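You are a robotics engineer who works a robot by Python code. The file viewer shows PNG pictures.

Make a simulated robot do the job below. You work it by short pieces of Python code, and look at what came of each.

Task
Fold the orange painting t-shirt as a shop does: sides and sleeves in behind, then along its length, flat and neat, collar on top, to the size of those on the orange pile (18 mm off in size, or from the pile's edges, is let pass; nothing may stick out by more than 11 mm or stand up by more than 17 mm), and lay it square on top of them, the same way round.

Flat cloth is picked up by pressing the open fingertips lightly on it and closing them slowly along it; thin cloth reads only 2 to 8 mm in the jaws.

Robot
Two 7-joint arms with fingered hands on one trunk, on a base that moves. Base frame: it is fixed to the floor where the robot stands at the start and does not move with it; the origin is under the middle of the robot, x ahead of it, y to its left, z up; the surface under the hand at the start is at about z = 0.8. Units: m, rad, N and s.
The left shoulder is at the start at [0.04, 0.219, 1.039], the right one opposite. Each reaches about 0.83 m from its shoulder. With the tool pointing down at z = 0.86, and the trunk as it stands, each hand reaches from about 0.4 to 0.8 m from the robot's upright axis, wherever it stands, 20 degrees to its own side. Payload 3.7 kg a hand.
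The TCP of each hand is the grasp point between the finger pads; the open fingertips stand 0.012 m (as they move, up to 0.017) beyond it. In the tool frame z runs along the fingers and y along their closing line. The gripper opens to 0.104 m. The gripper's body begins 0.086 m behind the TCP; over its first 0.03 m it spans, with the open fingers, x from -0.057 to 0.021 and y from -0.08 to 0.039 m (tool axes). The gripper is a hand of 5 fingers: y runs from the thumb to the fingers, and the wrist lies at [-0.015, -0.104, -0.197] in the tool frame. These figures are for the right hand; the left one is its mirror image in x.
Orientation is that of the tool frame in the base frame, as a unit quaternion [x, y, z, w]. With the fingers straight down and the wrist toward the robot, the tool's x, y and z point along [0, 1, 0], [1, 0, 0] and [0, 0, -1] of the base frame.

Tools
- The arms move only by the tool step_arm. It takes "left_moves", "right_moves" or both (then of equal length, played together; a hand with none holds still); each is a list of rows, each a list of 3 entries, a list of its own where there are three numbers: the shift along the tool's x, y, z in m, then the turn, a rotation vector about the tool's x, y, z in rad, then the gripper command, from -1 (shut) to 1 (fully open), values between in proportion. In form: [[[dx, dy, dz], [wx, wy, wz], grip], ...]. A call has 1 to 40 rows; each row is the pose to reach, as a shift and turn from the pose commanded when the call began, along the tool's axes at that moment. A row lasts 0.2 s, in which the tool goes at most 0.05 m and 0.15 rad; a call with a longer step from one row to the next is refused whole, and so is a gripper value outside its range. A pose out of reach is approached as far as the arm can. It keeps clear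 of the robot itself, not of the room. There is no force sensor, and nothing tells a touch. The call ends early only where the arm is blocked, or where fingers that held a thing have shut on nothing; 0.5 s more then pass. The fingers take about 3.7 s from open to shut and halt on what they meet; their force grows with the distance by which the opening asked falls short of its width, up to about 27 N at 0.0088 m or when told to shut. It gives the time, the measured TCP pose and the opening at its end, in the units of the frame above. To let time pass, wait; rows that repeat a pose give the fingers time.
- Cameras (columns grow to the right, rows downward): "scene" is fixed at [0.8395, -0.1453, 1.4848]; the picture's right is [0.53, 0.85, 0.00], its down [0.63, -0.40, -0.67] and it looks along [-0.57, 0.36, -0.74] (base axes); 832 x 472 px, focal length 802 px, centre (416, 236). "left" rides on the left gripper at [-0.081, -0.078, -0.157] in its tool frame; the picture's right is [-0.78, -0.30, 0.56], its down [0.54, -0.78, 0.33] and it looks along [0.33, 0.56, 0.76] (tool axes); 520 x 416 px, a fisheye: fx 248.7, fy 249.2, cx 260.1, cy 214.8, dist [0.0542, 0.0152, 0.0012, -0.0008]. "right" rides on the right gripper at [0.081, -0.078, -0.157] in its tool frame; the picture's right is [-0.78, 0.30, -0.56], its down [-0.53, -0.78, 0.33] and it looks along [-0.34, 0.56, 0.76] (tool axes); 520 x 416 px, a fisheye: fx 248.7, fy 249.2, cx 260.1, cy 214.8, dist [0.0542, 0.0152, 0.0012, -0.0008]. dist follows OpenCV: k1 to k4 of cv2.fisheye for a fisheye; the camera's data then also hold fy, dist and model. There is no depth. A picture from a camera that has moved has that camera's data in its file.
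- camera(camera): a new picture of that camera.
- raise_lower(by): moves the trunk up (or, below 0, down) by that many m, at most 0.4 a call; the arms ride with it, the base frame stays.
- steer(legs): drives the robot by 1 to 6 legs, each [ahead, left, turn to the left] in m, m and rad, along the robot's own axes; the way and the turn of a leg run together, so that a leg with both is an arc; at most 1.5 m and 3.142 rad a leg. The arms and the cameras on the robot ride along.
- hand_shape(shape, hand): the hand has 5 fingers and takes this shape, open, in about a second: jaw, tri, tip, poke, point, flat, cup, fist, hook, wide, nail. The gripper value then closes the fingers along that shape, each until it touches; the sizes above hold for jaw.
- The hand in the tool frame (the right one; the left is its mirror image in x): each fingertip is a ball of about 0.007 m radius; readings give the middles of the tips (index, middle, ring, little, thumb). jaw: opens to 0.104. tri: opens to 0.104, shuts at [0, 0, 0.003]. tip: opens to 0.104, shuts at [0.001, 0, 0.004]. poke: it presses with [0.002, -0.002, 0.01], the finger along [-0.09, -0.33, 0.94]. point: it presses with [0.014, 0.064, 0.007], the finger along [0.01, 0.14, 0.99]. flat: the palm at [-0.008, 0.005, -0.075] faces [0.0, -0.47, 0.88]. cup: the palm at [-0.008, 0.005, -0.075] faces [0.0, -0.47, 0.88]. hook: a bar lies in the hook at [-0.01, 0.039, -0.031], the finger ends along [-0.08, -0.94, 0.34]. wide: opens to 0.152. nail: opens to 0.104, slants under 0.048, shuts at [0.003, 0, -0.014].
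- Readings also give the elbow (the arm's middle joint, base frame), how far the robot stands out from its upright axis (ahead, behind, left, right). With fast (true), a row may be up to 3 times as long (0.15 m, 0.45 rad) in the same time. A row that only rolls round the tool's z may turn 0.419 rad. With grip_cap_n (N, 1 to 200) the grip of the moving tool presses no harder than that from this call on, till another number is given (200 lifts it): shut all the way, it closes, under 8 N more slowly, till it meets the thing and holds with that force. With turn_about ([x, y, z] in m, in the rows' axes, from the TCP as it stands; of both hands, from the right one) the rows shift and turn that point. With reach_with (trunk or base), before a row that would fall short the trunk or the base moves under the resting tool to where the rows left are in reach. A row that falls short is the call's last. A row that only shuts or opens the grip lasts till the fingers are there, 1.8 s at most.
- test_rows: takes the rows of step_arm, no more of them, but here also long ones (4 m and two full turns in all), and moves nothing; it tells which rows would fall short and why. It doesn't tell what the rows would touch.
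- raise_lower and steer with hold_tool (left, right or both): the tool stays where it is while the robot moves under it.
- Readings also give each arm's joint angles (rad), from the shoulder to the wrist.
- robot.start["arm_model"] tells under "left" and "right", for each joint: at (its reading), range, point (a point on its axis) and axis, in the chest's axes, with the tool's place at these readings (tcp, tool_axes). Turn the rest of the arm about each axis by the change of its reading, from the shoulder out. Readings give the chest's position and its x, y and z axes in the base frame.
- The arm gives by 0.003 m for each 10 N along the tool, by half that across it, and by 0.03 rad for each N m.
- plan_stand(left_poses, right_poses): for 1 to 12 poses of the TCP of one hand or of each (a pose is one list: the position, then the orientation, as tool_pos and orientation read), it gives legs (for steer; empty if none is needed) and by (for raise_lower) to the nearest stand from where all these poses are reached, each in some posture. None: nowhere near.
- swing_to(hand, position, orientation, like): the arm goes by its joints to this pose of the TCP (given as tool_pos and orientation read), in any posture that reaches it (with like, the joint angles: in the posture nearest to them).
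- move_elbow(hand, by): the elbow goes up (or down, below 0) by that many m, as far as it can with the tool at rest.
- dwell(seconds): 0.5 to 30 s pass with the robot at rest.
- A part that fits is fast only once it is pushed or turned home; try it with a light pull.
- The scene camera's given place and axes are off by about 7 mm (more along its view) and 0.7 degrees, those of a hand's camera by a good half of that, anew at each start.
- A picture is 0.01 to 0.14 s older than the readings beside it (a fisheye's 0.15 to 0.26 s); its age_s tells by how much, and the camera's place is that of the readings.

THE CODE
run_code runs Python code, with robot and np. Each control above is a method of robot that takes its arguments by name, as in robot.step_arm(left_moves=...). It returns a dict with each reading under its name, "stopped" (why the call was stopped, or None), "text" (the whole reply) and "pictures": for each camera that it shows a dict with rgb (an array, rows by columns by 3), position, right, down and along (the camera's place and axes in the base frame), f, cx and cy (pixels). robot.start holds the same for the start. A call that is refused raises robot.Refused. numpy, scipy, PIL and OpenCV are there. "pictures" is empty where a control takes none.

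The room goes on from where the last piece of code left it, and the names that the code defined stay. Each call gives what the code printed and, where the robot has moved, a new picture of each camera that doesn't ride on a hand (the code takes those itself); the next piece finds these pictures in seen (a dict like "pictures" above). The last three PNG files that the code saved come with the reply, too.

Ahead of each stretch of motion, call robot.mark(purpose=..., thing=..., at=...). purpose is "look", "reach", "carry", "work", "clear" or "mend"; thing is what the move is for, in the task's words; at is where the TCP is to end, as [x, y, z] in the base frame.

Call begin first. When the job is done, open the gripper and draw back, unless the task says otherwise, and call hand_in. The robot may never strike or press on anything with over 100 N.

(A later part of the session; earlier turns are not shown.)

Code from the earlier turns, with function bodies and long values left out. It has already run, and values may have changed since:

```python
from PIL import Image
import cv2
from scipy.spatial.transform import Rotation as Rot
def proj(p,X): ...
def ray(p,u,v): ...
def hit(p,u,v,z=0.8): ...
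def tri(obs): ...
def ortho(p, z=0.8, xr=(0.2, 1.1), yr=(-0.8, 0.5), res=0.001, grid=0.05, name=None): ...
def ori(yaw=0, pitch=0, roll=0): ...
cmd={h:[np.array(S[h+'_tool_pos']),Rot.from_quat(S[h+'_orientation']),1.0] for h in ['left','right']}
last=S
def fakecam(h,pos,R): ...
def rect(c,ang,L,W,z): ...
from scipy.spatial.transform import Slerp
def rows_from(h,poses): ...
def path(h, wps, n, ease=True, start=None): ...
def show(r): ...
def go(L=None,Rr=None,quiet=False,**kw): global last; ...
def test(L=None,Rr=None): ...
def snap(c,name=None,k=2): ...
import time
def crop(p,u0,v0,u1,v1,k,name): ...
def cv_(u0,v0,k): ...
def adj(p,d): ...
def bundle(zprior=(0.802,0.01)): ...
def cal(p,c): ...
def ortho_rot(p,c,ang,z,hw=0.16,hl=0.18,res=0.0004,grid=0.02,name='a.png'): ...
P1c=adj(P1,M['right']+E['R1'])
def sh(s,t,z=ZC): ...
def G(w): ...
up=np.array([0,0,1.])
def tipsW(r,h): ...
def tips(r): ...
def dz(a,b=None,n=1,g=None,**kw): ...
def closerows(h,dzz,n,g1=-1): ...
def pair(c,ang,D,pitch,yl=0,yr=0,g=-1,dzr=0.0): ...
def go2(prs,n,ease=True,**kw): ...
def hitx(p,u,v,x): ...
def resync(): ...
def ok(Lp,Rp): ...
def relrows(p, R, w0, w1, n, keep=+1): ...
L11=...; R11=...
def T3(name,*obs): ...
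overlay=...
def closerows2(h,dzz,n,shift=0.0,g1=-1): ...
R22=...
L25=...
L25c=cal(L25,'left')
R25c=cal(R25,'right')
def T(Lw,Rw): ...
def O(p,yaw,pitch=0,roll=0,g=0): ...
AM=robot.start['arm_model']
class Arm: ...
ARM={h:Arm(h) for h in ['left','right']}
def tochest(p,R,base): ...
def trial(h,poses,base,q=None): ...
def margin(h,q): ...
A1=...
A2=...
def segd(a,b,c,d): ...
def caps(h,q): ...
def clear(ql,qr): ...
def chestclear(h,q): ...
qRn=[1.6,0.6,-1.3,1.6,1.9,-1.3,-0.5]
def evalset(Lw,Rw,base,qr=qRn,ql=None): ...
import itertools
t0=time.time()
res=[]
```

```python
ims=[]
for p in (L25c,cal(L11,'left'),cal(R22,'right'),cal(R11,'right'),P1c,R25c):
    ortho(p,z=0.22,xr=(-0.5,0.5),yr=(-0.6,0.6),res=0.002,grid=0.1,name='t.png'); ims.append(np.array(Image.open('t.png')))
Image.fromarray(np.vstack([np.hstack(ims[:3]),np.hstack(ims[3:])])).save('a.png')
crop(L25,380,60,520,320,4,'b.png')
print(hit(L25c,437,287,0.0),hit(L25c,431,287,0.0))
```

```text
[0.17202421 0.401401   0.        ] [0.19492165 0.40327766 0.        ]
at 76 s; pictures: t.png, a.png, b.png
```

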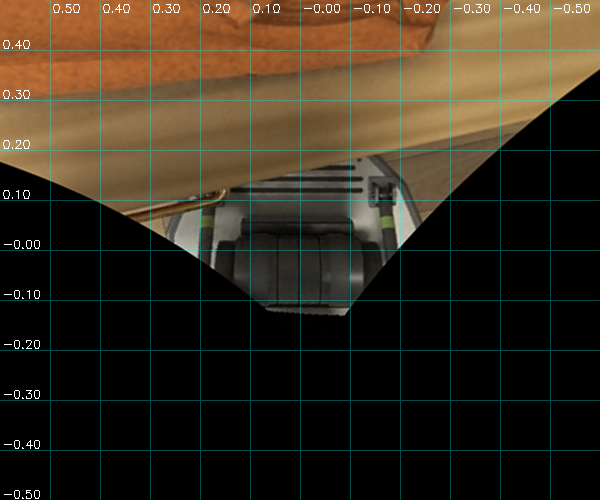

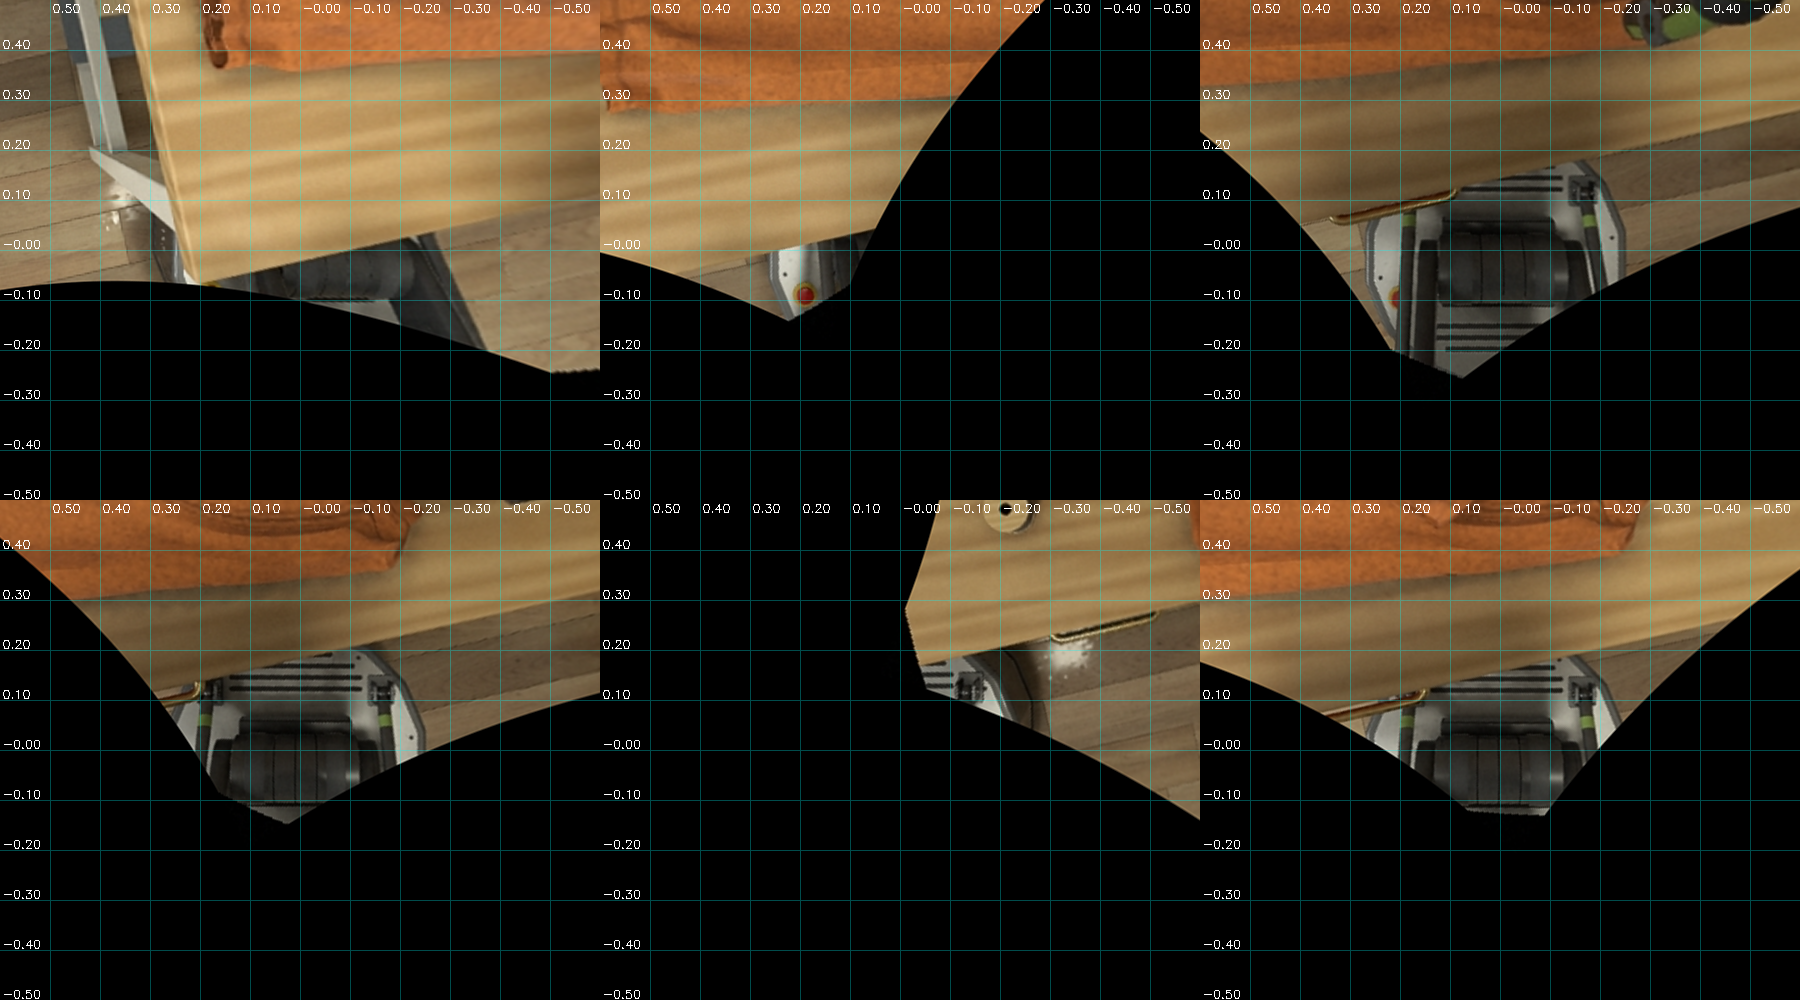

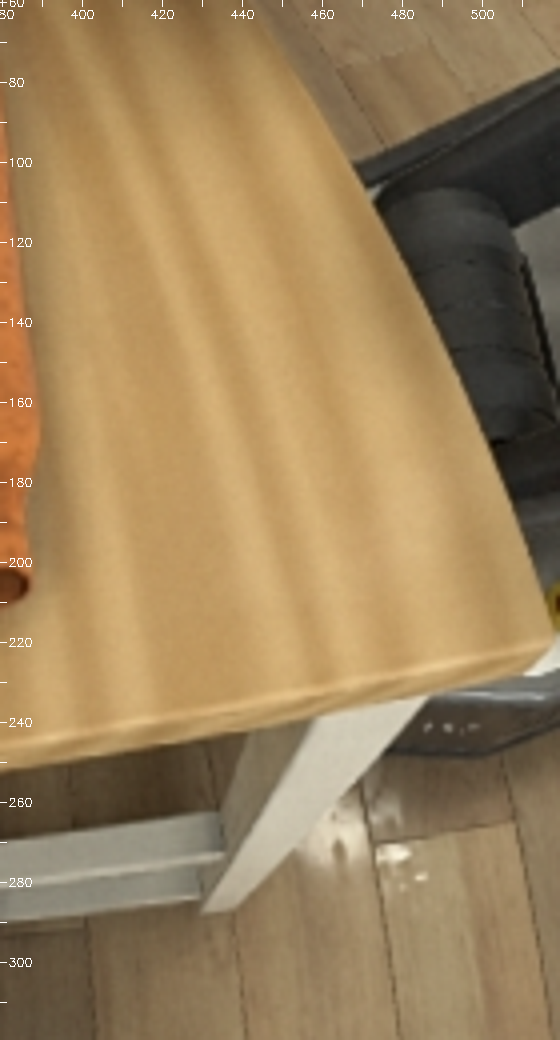

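```python
Lw=[O((0.29,0.388,0.86),-82),O((0.29,0.388,0.816),-82,5),O((0.298,0.30,0.93),-83),O((0.31,0.17,0.96),-84),O((0.325,0.03,0.90),-85),O((0.335,-0.045,0.83),-85,-5),O((0.335,-0.07,0.83),-85,-5)]
Rw=[O((0.435,0.407,0.86),98),O((0.435,0.407,0.816),98,-4),O((0.443,0.32,0.93),97),O((0.455,0.19,0.96),96),O((0.47,0.045,0.90),95),O((0.48,-0.03,0.83),95,10),O((0.48,-0.06,0.83),95,0)]
res=[]
for base in itertools.product([-0.03,-0.015,0],[0.04,0.06,0.08,0.1,0.12],[13,18,23,28],[1.039]):
    e,m,c,cc,ol,orr=evalset(Lw,Rw,base)
    if e<0.003: res.append((round(float(m),2),base,round(float(c),3),round(float(cc),3)))
for a in sorted(res)[::-1][:12]: print(a)
e,m,c,cc,ol,orr=evalset(Lw,Rw,(-0.015,0.08,18,1.039))
for a,b in zip(ol,orr): print(a[0].round(2),b[0].round(2),a[2][3].round(2),b[2][3].round(2))
```

```text
(0.2, (0, 0.1, 13, 1.039), 0.06, 0.085)
(0.2, (0, 0.04, 23, 1.039), 0.06, 0.073)
(0.19, (-0.015, 0.04, 23, 1.039), 0.06, 0.088)
(0.18, (0, 0.06, 18, 1.039), 0.06, 0.079)
(0.18, (-0.015, 0.1, 13, 1.039), 0.06, 0.1)
(0.17, (0, 0.08, 18, 1.039), 0.06, 0.076)
(0.17, (-0.03, 0.04, 23, 1.039), 0.06, 0.102)
(0.16, (-0.015, 0.08, 18, 1.039), 0.06, 0.091)
(0.15, (-0.03, 0.1, 13, 1.039), 0.06, 0.115)
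(0.15, (-0.03, 0.08, 18, 1.039), 0.06, 0.106)
(0.14, (0, 0.12, 13, 1.039), 0.06, 0.085)
(0.14, (0, 0.06, 23, 1.039), 0.06, 0.069)
[ 1.42  1.1  -1.33  1.9   2.07 -1.32 -0.99] [ 1.53 -0.1  -1.42  0.91  1.71 -1.08 -0.45] [ 0.2   0.49 -0.02] [ 0.35 -0.17 -0.01]
[ 1.29  1.12 -1.34  1.86  2.1  -1.22 -1.13] [ 1.48 -0.16 -1.47  0.83  1.68 -1.08 -0.48] [ 0.19  0.5  -0.04] [ 0.35 -0.15 -0.02]
[ 1.57  0.89 -1.27  1.96  2.08 -1.33 -0.66] [ 1.63  0.19 -1.36  1.27  1.75 -1.18 -0.31] [0.25 0.45 0.01] [ 0.35 -0.26  0.02]
[ 1.68  0.53 -1.3   1.94  1.99 -1.22 -0.34] [ 1.64  0.57 -1.29  1.58  1.84 -1.28 -0.32] [0.32 0.36 0.04] [ 0.32 -0.37  0.03]
[ 1.64  0.12 -1.46  1.78  1.76 -1.03 -0.15] [ 1.47  0.99 -1.25  1.79  1.91 -1.26 -0.57] [0.35 0.24 0.03] [ 0.23 -0.48 -0.01]
[ 1.58 -0.16 -1.6   1.54  1.64 -0.99 -0.11] [ 1.18  1.24 -1.2   1.75  2.12 -1.09 -1.02] [0.35 0.15 0.  ] [ 0.15 -0.51 -0.04]
[ 1.58 -0.24 -1.59  1.47  1.63 -0.99 -0.1 ] [ 1.26  1.25 -1.23  1.77  1.98 -1.22 -0.91] [0.34 0.12 0.  ] [ 0.15 -0.51 -0.03]
at 76 s; pictures: none, as the robot has not moved
```

```python
def basepose(r=None):
    r=r or last; b=r['robot x, y, heading']; return (b[0],b[1],np.degrees(b[2]),r['chest position'][2])
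def leg_to(x,y,hd):
    b=basepose(); th=np.radians(hd-b[2]); d=np.array([x-b[0],y-b[1]]); a=-(np.radians(b[2])+th/2)
    v=np.array([[np.cos(a),-np.sin(a)],[np.sin(a),np.cos(a)]])@d/np.sinc(th/2/np.pi)
    return [float(v[0]),float(v[1]),float(th)]
print(evalset(Lw,Rw,(-0.008,0.055,20,1.039))[:4])
robot.mark(purpose='reach',thing='the hem of the t-shirt',at=[0.435,0.407,0.816])
r=robot.steer(legs=[leg_to(-0.008,0.055,20)],hold_tool='left'); last=r; print(r['text'])
resync()
```

```text
(np.float64(0.0001113579468220325), np.float64(0.20215052999677444), np.float64(0.05966560810629686), np.float64(0.08355192212823187))
t: 79.7
left_tool_pos: [0.3516, 0.4682, 0.9]
left_orientation: [0.954, 0.301, 0.002, 0.0]
left_width: 0.036
left_shape: jaw
left_fingertips: [[-0.0059, 0.0245, 0.0036], [0.0114, 0.0254, 0.0041], [0.0267, 0.0255, 0.0003], [0.0435, 0.0283, -0.012], [0.0003, -0.0265, 0.0021]]
left_joint angles: [1.48, 1.091, -1.255, 1.616, 1.99, -1.342, -0.791]
left_elbow: [0.0182, 0.5891, 1.0309]
right_tool_pos: [0.343, 0.1821, 0.9494]
right_orientation: [0.383, 0.924, 0.001, -0.001]
right_width: 0.0508
right_shape: jaw
right_fingertips: [[0.0058, 0.0331, 0.0041], [-0.0104, 0.0317, 0.0038], [-0.0264, 0.0335, -0.0002], [-0.0415, 0.0355, -0.0124], [-0.0003, -0.0328, 0.003]]
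right_joint angles: [1.99, 0.499, -1.571, 2.222, -1.791, 1.34, -1.773]
right_elbow: [0.3993, -0.172, 1.1571]
trunk travel left (down, up): [-0.277, 0.194]
robot x, y, heading: [-0.007, 0.0575, 0.349]
stands out: [0.54, 0.41, 0.56, 0.41]
chest position: [-0.005, 0.0588, 1.0392]
chest axes: [[0.9406, 0.3396, -0.0016], [-0.3396, 0.9406, -0.0011], [0.0011, 0.0016, 1.0]]
left [-0.0007 -0.0003 -0.0003]
right [-0.0006 -0.0003  0.0005]
at 80 s; pictures: scene
```

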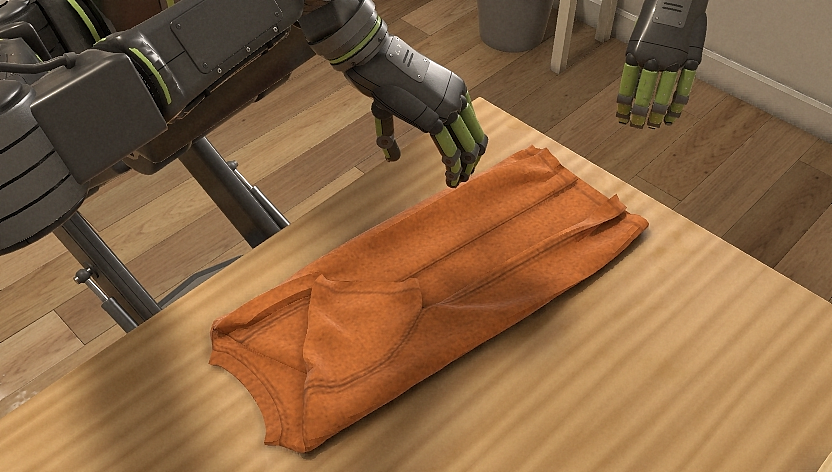

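```python
b=basepose(); Rz=Rot.from_euler('z',b[2],degrees=True); c0=np.array([b[0],b[1],b[3]])
for tp,ty in (((0.45,0.25,0.97),85),((0.44,0.30,0.95),92)):
    qn,e,_=ARM['right'].ik(*tochest(tp,ori(ty),b),qRn); print(qn.round(2),e)
    qa=np.array(last['right_joint angles'])
    for t in np.linspace(0,1,9):
        q=qa+(qn-qa)*t; x,R_,Ps,_=ARM['right'].fk(q)
        print(round(t,2),(Rz.apply(x)+c0).round(3),'clear',round(clear(np.array(last['left_joint angles']),q),3),round(chestclear('right',q),3),'lowest',round(min(min(a[2],b_[2])-r_ for a,b_,r_ in caps('right',q))+c0[2],3))
```

```text
[ 1.73  0.41 -1.39  1.53  1.7  -1.18  0.02] 7.5603395194893125e-06
0.0 [0.34  0.18  0.951] clear 0.214 0.124 lowest 0.928
0.12 [0.242 0.22  0.969] clear 0.197 0.146 lowest 0.933
0.25 [0.191 0.268 1.054] clear 0.157 0.121 lowest 0.985
0.38 [0.219 0.315 1.157] clear 0.139 0.151 lowest 0.985
0.5 [0.319 0.346 1.219] clear 0.155 0.2 lowest 0.985
0.62 [0.437 0.353 1.205] clear 0.176 0.214 lowest 0.985
0.75 [0.514 0.333 1.126] clear 0.187 0.226 lowest 0.985
0.88 [0.515 0.296 1.029] clear 0.171 0.235 lowest 0.985
1.0 [0.45 0.25 0.97] clear 0.157 0.243 lowest 0.947
[ 1.69  0.25 -1.39  1.37  1.72 -1.16 -0.12] 9.368439538044117e-06
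0.0 [0.34  0.18  0.951] clear 0.214 0.124 lowest 0.928
0.12 [0.242 0.225 0.968] clear 0.192 0.15 lowest 0.932
0.25 [0.19  0.278 1.052] clear 0.155 0.124 lowest 0.985
0.38 [0.219 0.332 1.155] clear 0.122 0.159 lowest 0.985
0.5 [0.319 0.372 1.214] clear 0.134 0.207 lowest 0.985
0.62 [0.439 0.385 1.196] clear 0.146 0.219 lowest 0.985
0.75 [0.514 0.373 1.111] clear 0.153 0.228 lowest 0.985
0.88 [0.51  0.341 1.009] clear 0.128 0.233 lowest 0.985
1.0 [0.44 0.3  0.95] clear 0.102 0.234 lowest 0.927
at 80 s; pictures: none, as the robot has not moved
```

```python
tp=np.array([0.445,0.28,0.96]); Rt=ori(90)
qn,e,_=ARM['right'].ik(*tochest(tp,Rt,b),qRn)
try:
    r=robot.swing_to(hand='right',position=[float(a) for a in tp],orientation=[float(a) for a in Rt.as_quat()],like=[float(a) for a in qn]); last=r; print(r['text'])
    resync()
except robot.Refused as ex: print('refused',ex)
```

```text
t: 84.5
left_tool_pos: [0.3514, 0.4685, 0.9002]
left_orientation: [0.954, 0.301, 0.002, 0.0]
left_width: 0.036
left_shape: jaw
left_fingertips: [[-0.0059, 0.0245, 0.0036], [0.0114, 0.0254, 0.0041], [0.0267, 0.0255, 0.0003], [0.0435, 0.0283, -0.012], [0.0003, -0.0265, 0.0021]]
left_joint angles: [1.482, 1.093, -1.255, 1.62, 1.991, -1.344, -0.789]
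left_elbow: [0.0182, 0.5891, 1.0309]
right_tool_pos: [0.4456, 0.2797, 0.9596]
right_orientation: [0.0, 1.0, -0.002, -0.001]
right_width: 0.0508
right_shape: jaw
right_fingertips: [[0.0058, 0.0331, 0.0041], [-0.0104, 0.0317, 0.0038], [-0.0264, 0.0335, -0.0002], [-0.0415, 0.0355, -0.0124], [-0.0003, -0.0328, 0.003]]
right_joint angles: [1.672, 0.309, -1.323, 1.442, 1.679, -1.215, -0.072]
right_elbow: [0.42, -0.1051, 1.0752]
trunk travel left (down, up): [-0.277, 0.194]
robot x, y, heading: [-0.0069, 0.0575, 0.347]
stands out: [0.57, 0.41, 0.56, 0.37]
chest position: [-0.0047, 0.059, 1.0383]
chest axes: [[0.9407, 0.3393, -0.002], [-0.3393, 0.9407, -0.0014], [0.0014, 0.002, 1.0]]
left [-0.0005 -0.0006 -0.0005]
right [-0.0004  0.0001  0.0004]
at 85 s; pictures: scene
```

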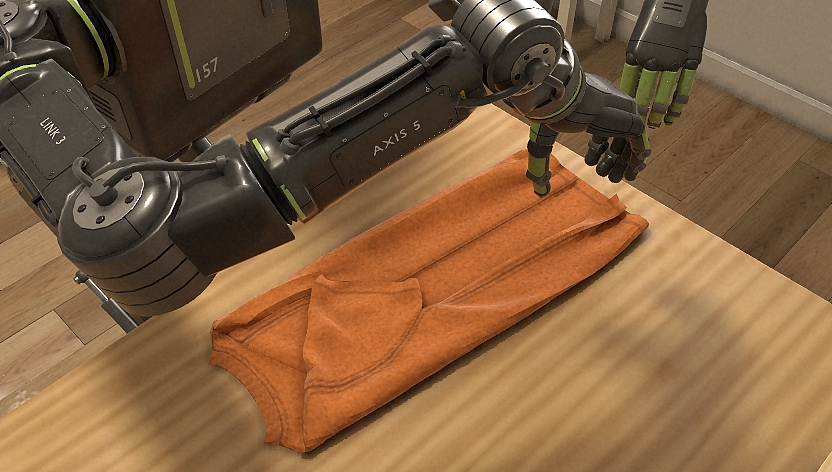

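```python
W3=0.032
gL=np.array([0.294,0.386,0.816]); gR=np.array([0.438,0.406,0.816])
Lw=[O(gL+[0,0,0.03],-82,4,0,G(W3)),O(gL,-82,4),O((0.298,0.30,0.93),-83),O((0.31,0.17,0.96),-84),O((0.325,0.03,0.90),-85),O((0.335,-0.045,0.83),-85,-5),O((0.335,-0.07,0.83),-85,-5)]
Rw=[O(gR+[0,0,0.03],98,-3,0,G(W3)),O(gR,98,-3),O((0.443,0.32,0.93),97),O((0.455,0.19,0.96),96),O((0.47,0.045,0.90),95),O((0.48,-0.03,0.83),95,10),O((0.48,-0.06,0.83),95,0)]
t=T(Lw,Rw)
Lp=path('left',[O((0.31,0.41,0.88),-74,3,0,G(W3)),Lw[0]],9); Rp=path('right',[O((0.44,0.38,0.90),96,-2,0,G(W3)),Rw[0]],9)
if 'every row' in t['text'] and ok(Lp,Rp):
    r=go(Lp,Rp); tips(r); time.sleep(0.4)
    L26=snap('left'); R26=snap('right')
    overlay(L26,'left',r,0.807,(190,160,370,340),5,'a.png'); overlay(R26,'right',r,0.806,(150,160,330,340),5,'b.png')
```

```text
every row is in reach
--
left [0.2943 0.3862 0.8466] err [0.0003 0.0002 0.0006] [-0.    -0.001  0.003] w 0.0327 elbow [0.013, 0.5879, 1.0061]
right [0.4385 0.4067 0.8452] err [ 0.0005  0.0007 -0.0008] [-0.004 -0.001  0.003] w 0.0314 elbow [0.3752, 0.0329, 1.0321]
t 86.8 stopped None chest [-0.0047, 0.06, 1.0415]
left tips z [ 0.004   0.0044 -0.0005 -0.0124  0.0028] y [ 0.0229  0.0225  0.025   0.025  -0.0244] world z [0.8442 0.8438 0.8488 0.8607 0.8421]
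right tips z [ 0.0042  0.0038 -0.0004 -0.0119  0.0028] y [ 0.023   0.0228  0.0243  0.0252 -0.0239] world z [0.8399 0.8403 0.8444 0.8559 0.8436]
at 87 s; pictures: scene, a.png, b.png
```

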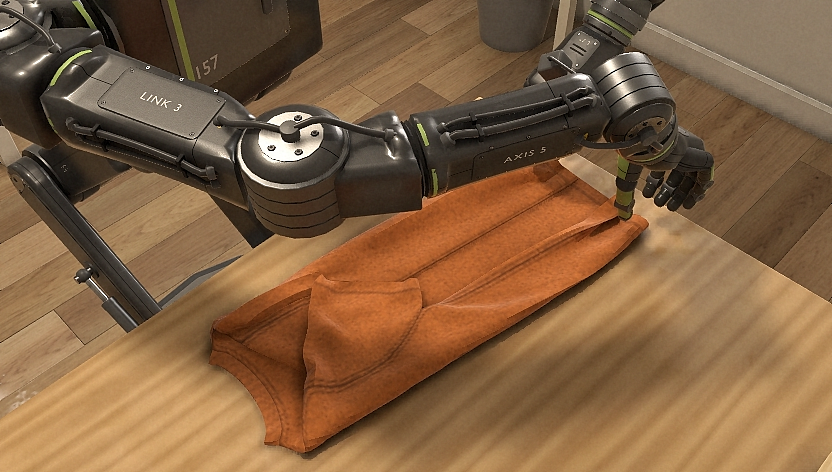

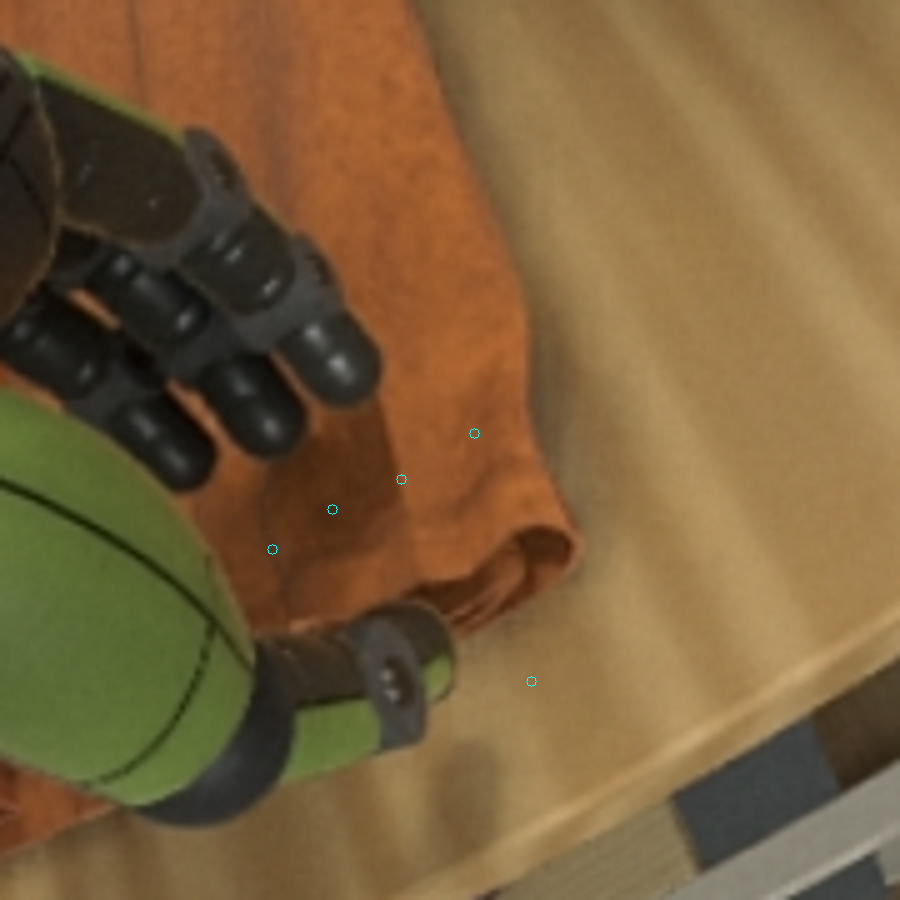

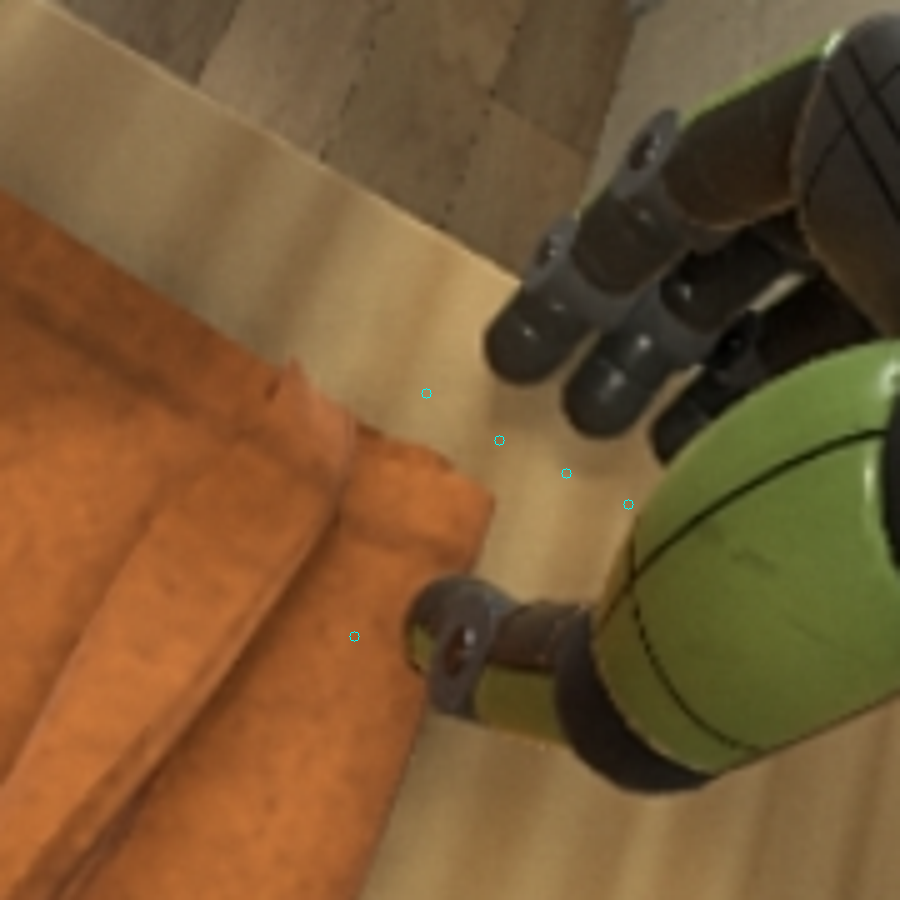

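```python
gL=np.array([0.294,0.384,0.8135]); gR=np.array([0.437,0.405,0.8135])
r=go(path('left',[O(gL,-82,4,0,G(W3))],5),path('right',[O(gR,98,-3,0,G(W3))],5),grip_cap_n=200); tips(r); time.sleep(0.3)
L27=snap('left'); R27=snap('right')
crop(L27,190,160,370,340,5,'a.png'); crop(R27,150,160,330,340,5,'b.png')
```

```text
left [0.2945 0.3845 0.8164] err [0.0005 0.0005 0.0029] [-0.002  0.001  0.001] w 0.0333 elbow [0.011, 0.586, 0.9949]
right [0.4374 0.4052 0.8138] err [0.0004 0.0002 0.0003] [-0.004 -0.001  0.003] w 0.0314 elbow [0.374, 0.0321, 1.013]
t 88.3 stopped None chest [-0.0054, 0.0594, 1.0417]
left tips z [ 0.004   0.0032 -0.0005 -0.0124  0.0028] y [ 0.0229  0.0235  0.025   0.025  -0.0244] world z [0.8141 0.8149 0.8187 0.8306 0.8118]
right tips z [ 0.0042  0.0038 -0.0004 -0.0119  0.0028] y [ 0.023   0.0228  0.0243  0.0252 -0.0239] world z [0.8085 0.8089 0.813  0.8245 0.8122]
at 88 s; pictures: scene, a.png, b.png
```

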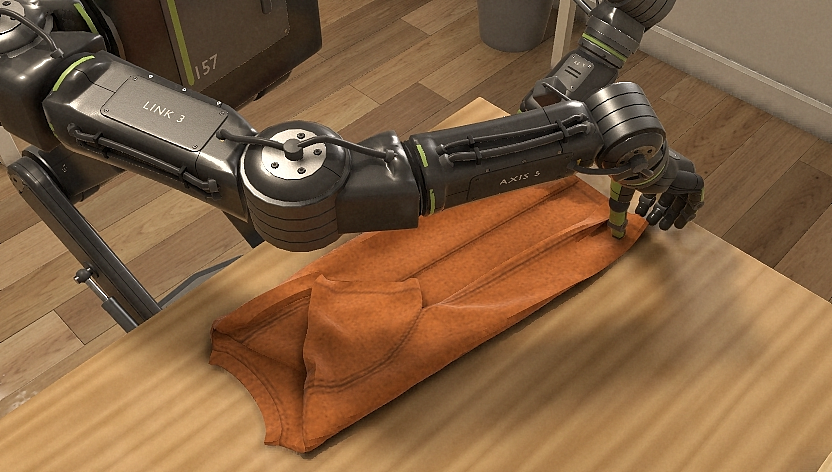

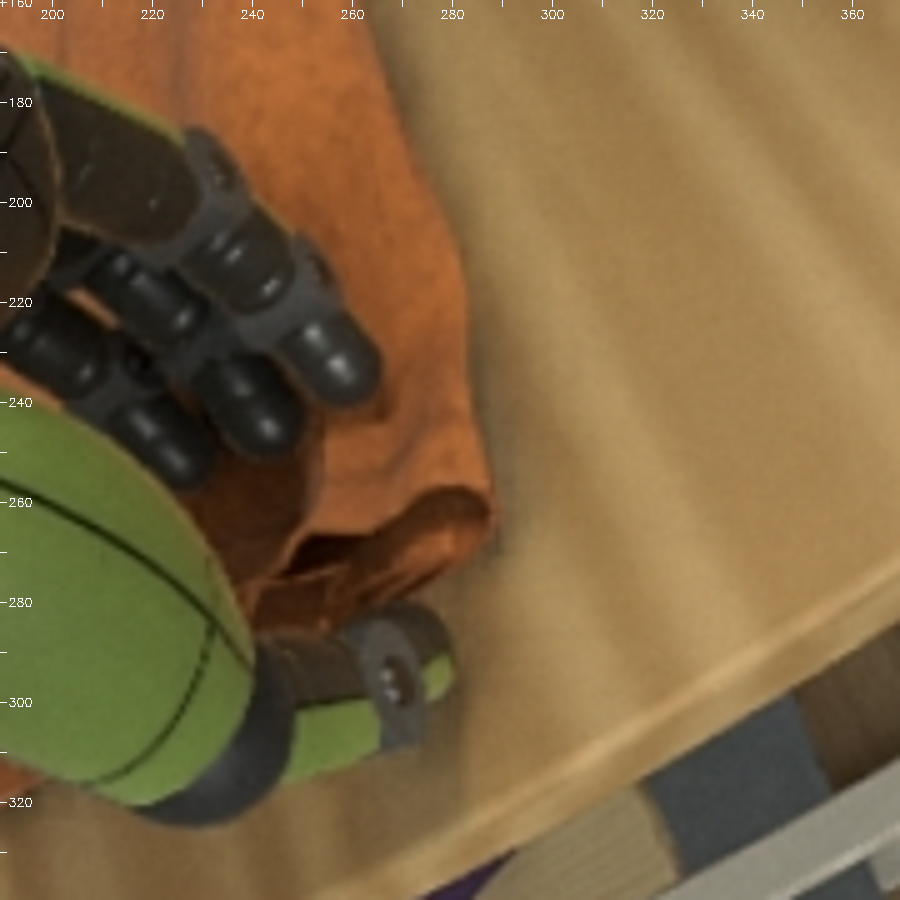

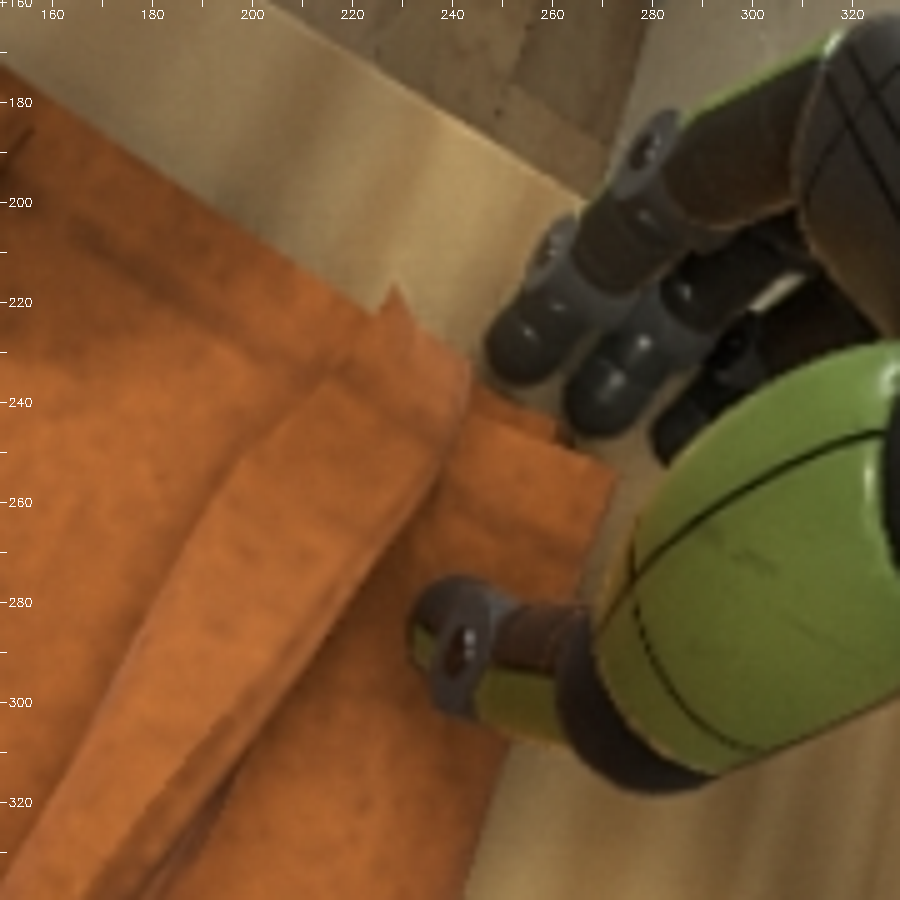

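```python
def closerows3(h,dzz,n,shift,R1):
    p,R,g=cmd[h]; yv=R.apply([0,1,0]); yv[2]=0; sl=Slerp([0,1],Rot.concatenate([R,R1])); out=[]
    for i in range(n):
        a=min(1,(i+1)/2); f=min(1,i/(n-2))
        out.append((p+up*dzz*a+yv*shift*f,sl(a),g+(-1-g)*f))
    return out
robot.mark(purpose='work',thing='the hem of the t-shirt',at=[float(a) for a in cmd['right'][0]])
r=go(closerows3('left',-0.0003,10,+0.009,ori(-82,6)),closerows3('right',-0.0017,10,-0.016,ori(98,-3))); tips(r); time.sleep(0.3)
L28=snap('left'); R28=snap('right')
crop(L28,190,160,370,340,5,'a.png'); crop(R28,150,160,330,340,5,'b.png')
```

```text
left [0.2954 0.376  0.8162] err [0.0002 0.0009 0.003 ] [0.    0.001 0.001] w 0.0076 elbow [0.012, 0.5868, 0.9952]
right [0.4399 0.3901 0.8122] err [0.0007 0.0009 0.0004] [-0.004 -0.001  0.003] w 0.0083 elbow [0.3851, 0.0142, 1.0151]
t 90.9 stopped None chest [-0.0057, 0.0595, 1.0393]
left tips z [ 0.0046  0.0034 -0.0001 -0.0126 -0.0011] y [0.0124 0.0098 0.0075 0.009  0.0007] world z [0.8129 0.8138 0.8171 0.8297 0.8174]
right tips z [ 0.0031  0.0032  0.0002 -0.0116 -0.0011] y [ 0.0123  0.0103  0.006   0.0078 -0.0008] world z [0.8085 0.8085 0.8117 0.8234 0.8133]
at 91 s; pictures: scene, a.png, b.png
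```

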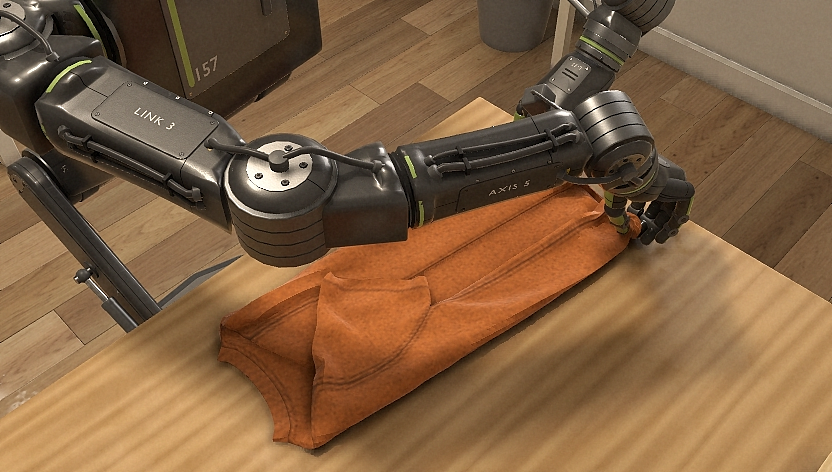

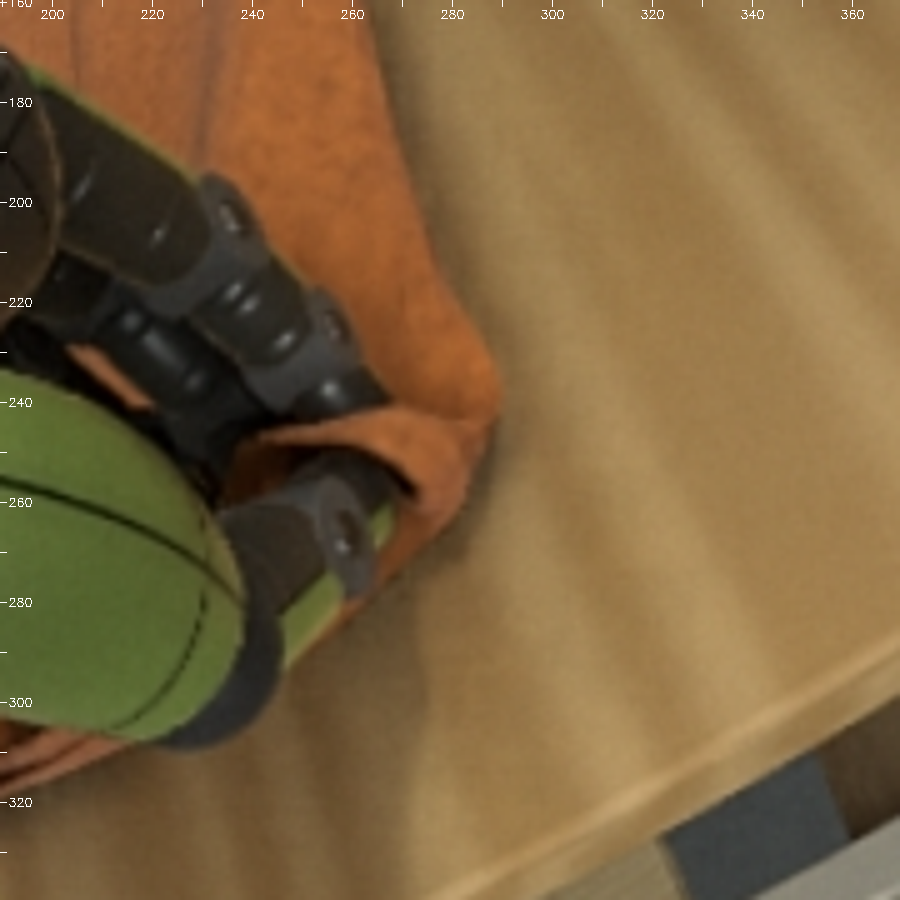

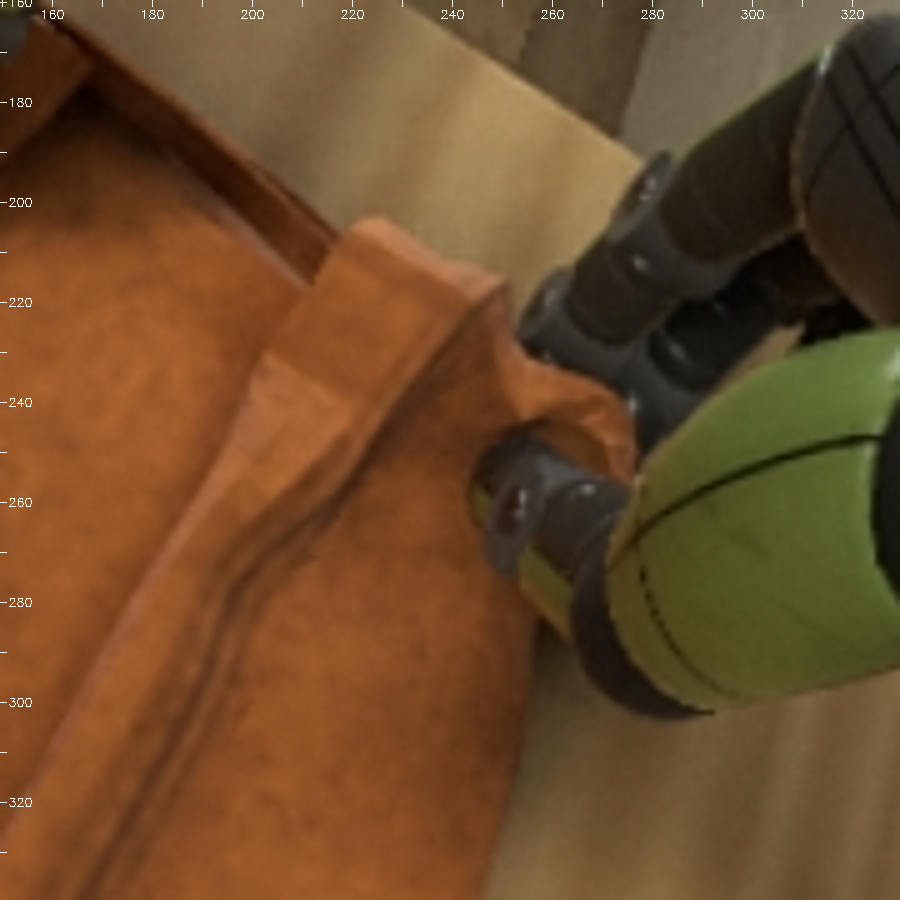

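```python
sL=cmd['left'][0].copy(); sR=cmd['right'][0].copy()
eL=np.array([0.3345,-0.030,0.832]); eR=np.array([0.478,-0.019,0.832])
def arc(s,e,th,h=0.15):
    f=(1-np.cos(th))/2; p=s+(e-s)*f; p[2]+=h*np.sin(th); return p
def arcrows(ths):
    Lp=[(arc(sL,eL,t),ori(-82-3*t/np.pi,6-10*t/np.pi),-1) for t in ths]
    Rp=[(arc(sR,eR,t),ori(98-3*t/np.pi,-3+13*t/np.pi),-1) for t in ths]
    return Lp,Rp
u=np.arange(1,13)/12; ths=np.radians(75)*(0.5*u+0.5*u*u*(3-2*u))
Lp,Rp=arcrows(ths)
if ok(Lp,Rp):
    robot.mark(purpose='work',thing='the hem of the t-shirt',at=[float(a) for a in eR])
    r=go(Lp,Rp); time.sleep(0.4)
    L29=snap('left','a.png'); R29=snap('right','b.png')
```

```text
left [0.3101 0.2247 0.9654] err [ 0.0003 -0.0003  0.0003] [-0.002 -0.     0.002] w 0.0066 elbow [0.1291, 0.543, 1.0599]
right [0.4538 0.238  0.9641] err [ 0.0002  0.0001 -0.0001] [-0.002 -0.001  0.002] w 0.0 elbow [0.422, -0.148, 1.0739]
t 94.4 stopped None chest [-0.0044, 0.058, 1.0393]
at 95 s; pictures: scene, a.png, b.png
```

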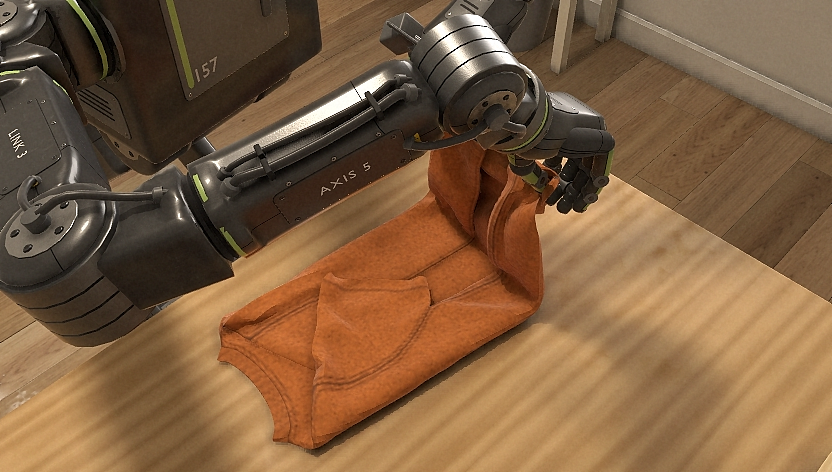

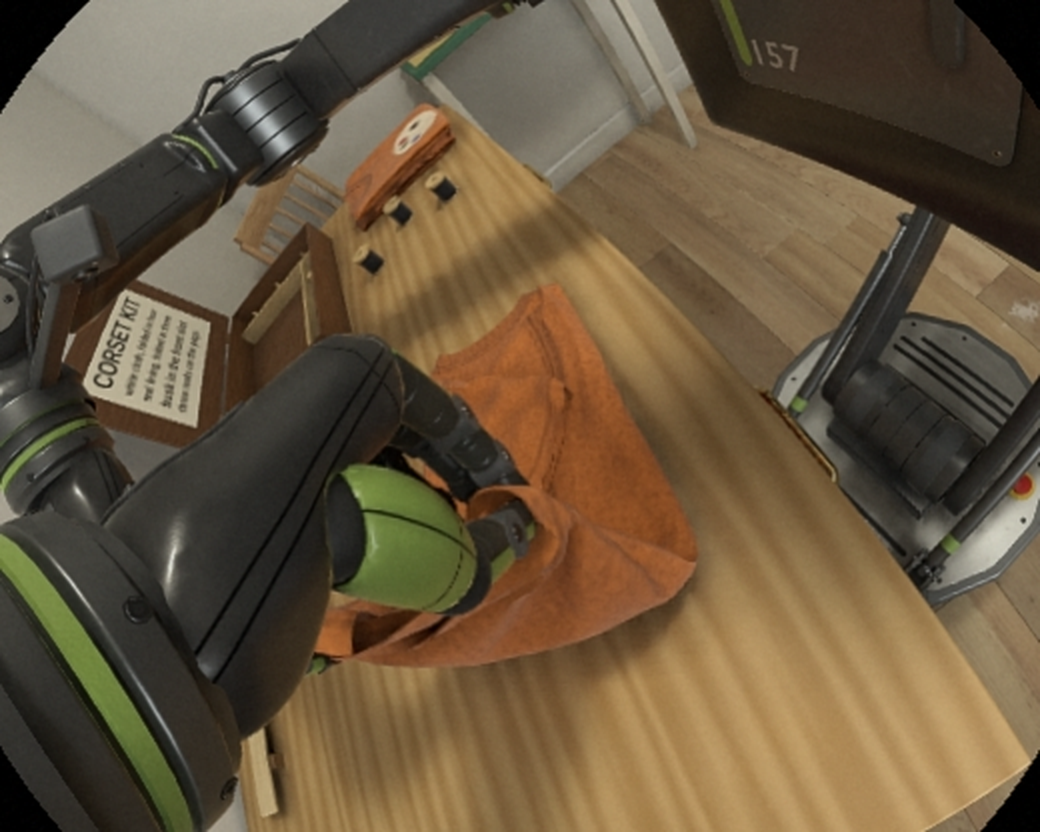

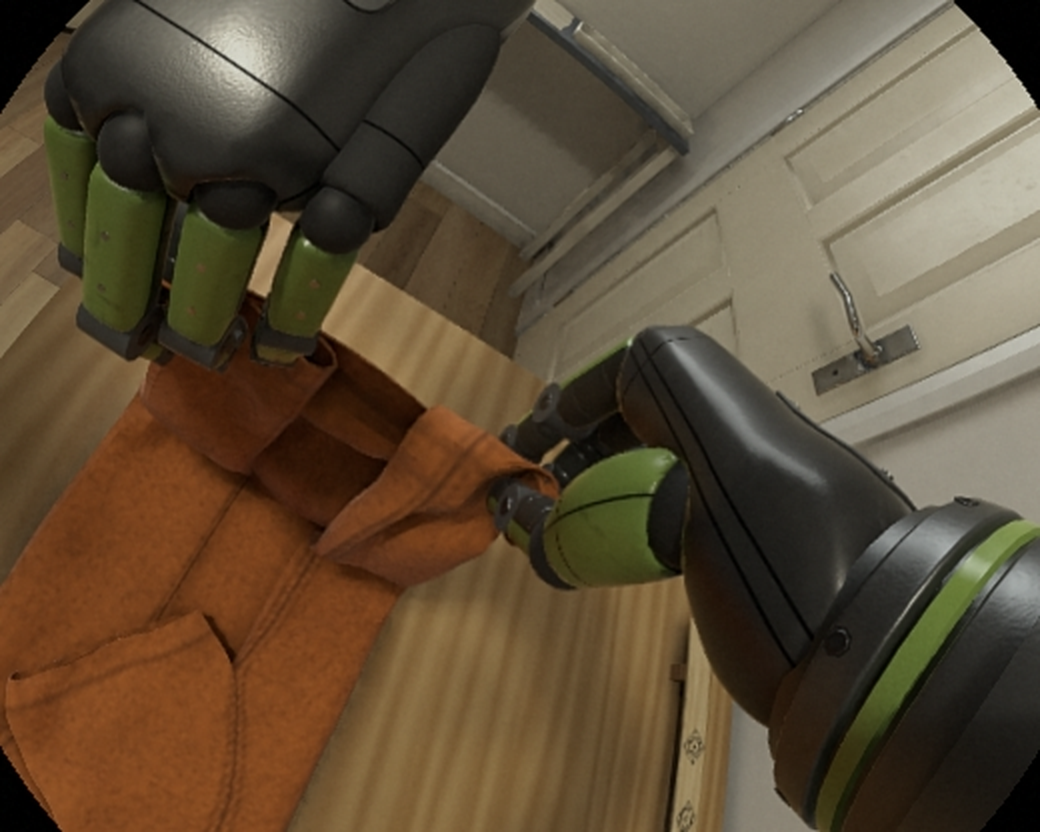

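```python
def PL(y,z,pit): return O((0.3345-0.0955*(y+0.03)-0.002,y,z),-84.5,pit,0,-1)
def PR(y,z,pit): return O((0.478-0.0955*(y+0.019)+0.002,y+0.012,z),95.5,pit,0,-1)
ys=[(0.175,1.005),(0.12,0.998),(0.06,0.955),(0.015,0.895),(-0.005,0.858)]
Lp=path('left',[PL(y,z,p_) for (y,z),p_ in zip(ys,[1,0,-2,-3,-4])],18); Rp=path('right',[PR(y,z,p_) for (y,z),p_ in zip(ys,[3,5,7,9,10])],18)
if ok(Lp,Rp):
    r=go(Lp,Rp); time.sleep(0.4)
    L30=snap('left','a.png'); R30=snap('right','b.png'); Ps30=snap('scene')
```

```text
left [ 0.3299 -0.0042  0.8575] err [-0.0002  0.0008 -0.0005] [-0.004 -0.001  0.002] w 0.0066 elbow [0.259, 0.3732, 1.0639]
right [0.4791 0.0081 0.8571] err [ 0.0004  0.0011 -0.0009] [ 0.    -0.004 -0.001] w 0.0 elbow [0.3292, -0.359, 1.005]
t 99.2 stopped None chest [-0.004, 0.0559, 1.0401]
at 99 s; pictures: scene, a.png, b.png
```

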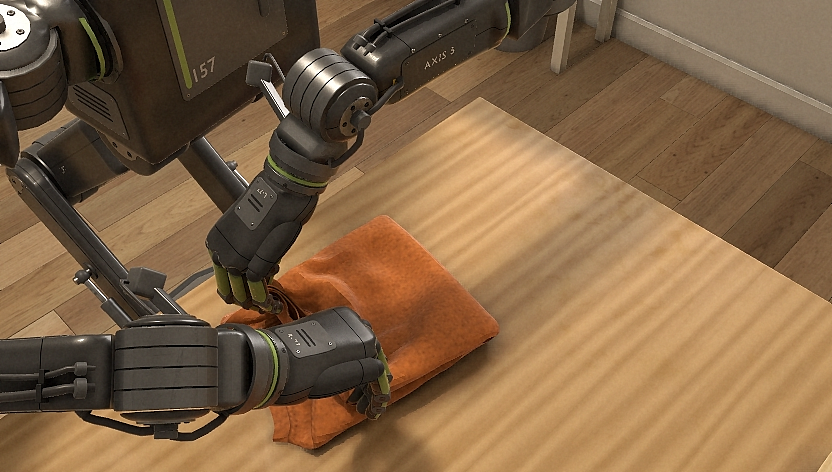

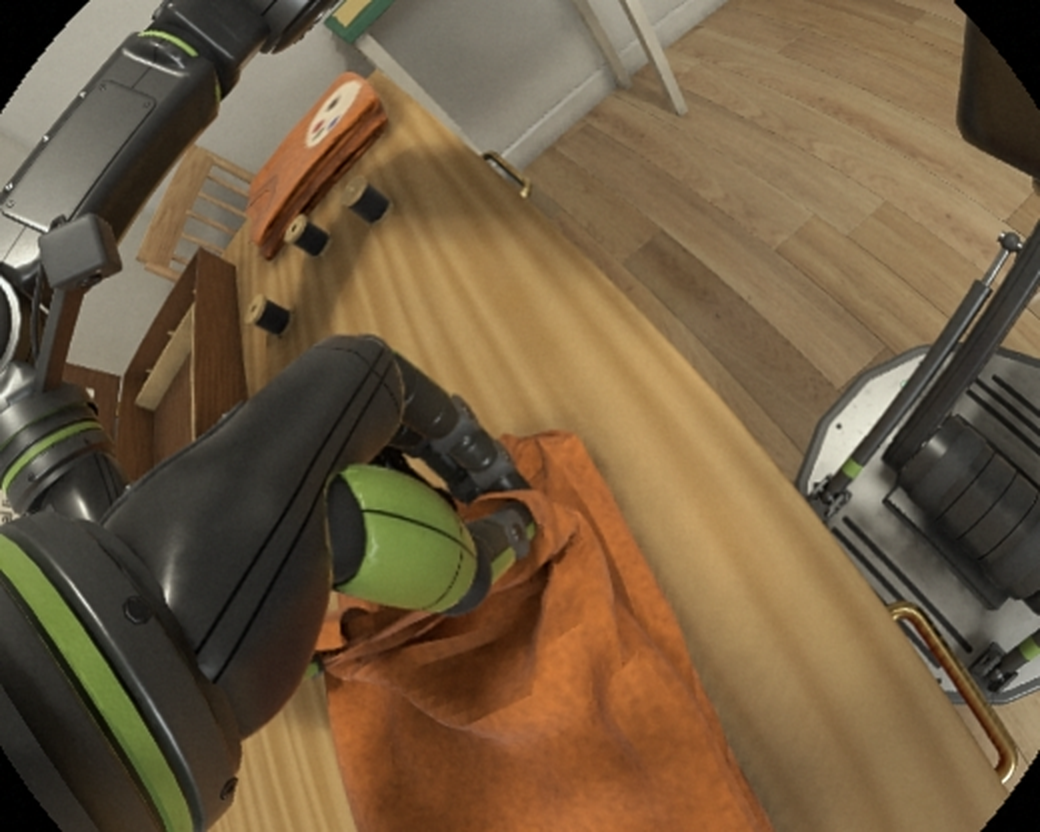

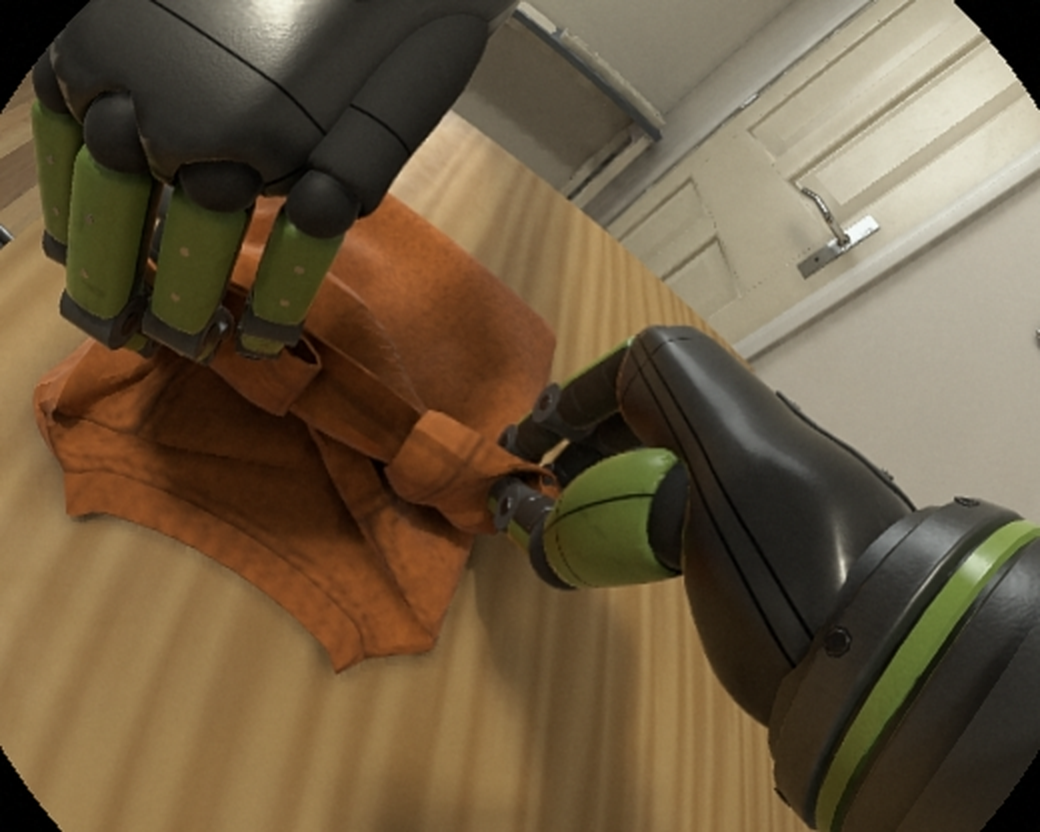

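```python
S30=cal(Ps30,'scene'); R30c=cal(R30,'right'); L30c=cal(L30,'left')
ortho(S30,z=0.815,name='a.png',xr=(0.25,0.55),yr=(-0.1,0.25),res=0.0003,grid=0.02);
ortho(R30c,z=0.806,name='b.png',xr=(0.25,0.55),yr=(-0.1,0.25),res=0.0003,grid=0.02);
crop(Ps30,200,200,520,460,4,'c.png')
```

```text
at 99 s; pictures: a.png, b.png, c.png
```

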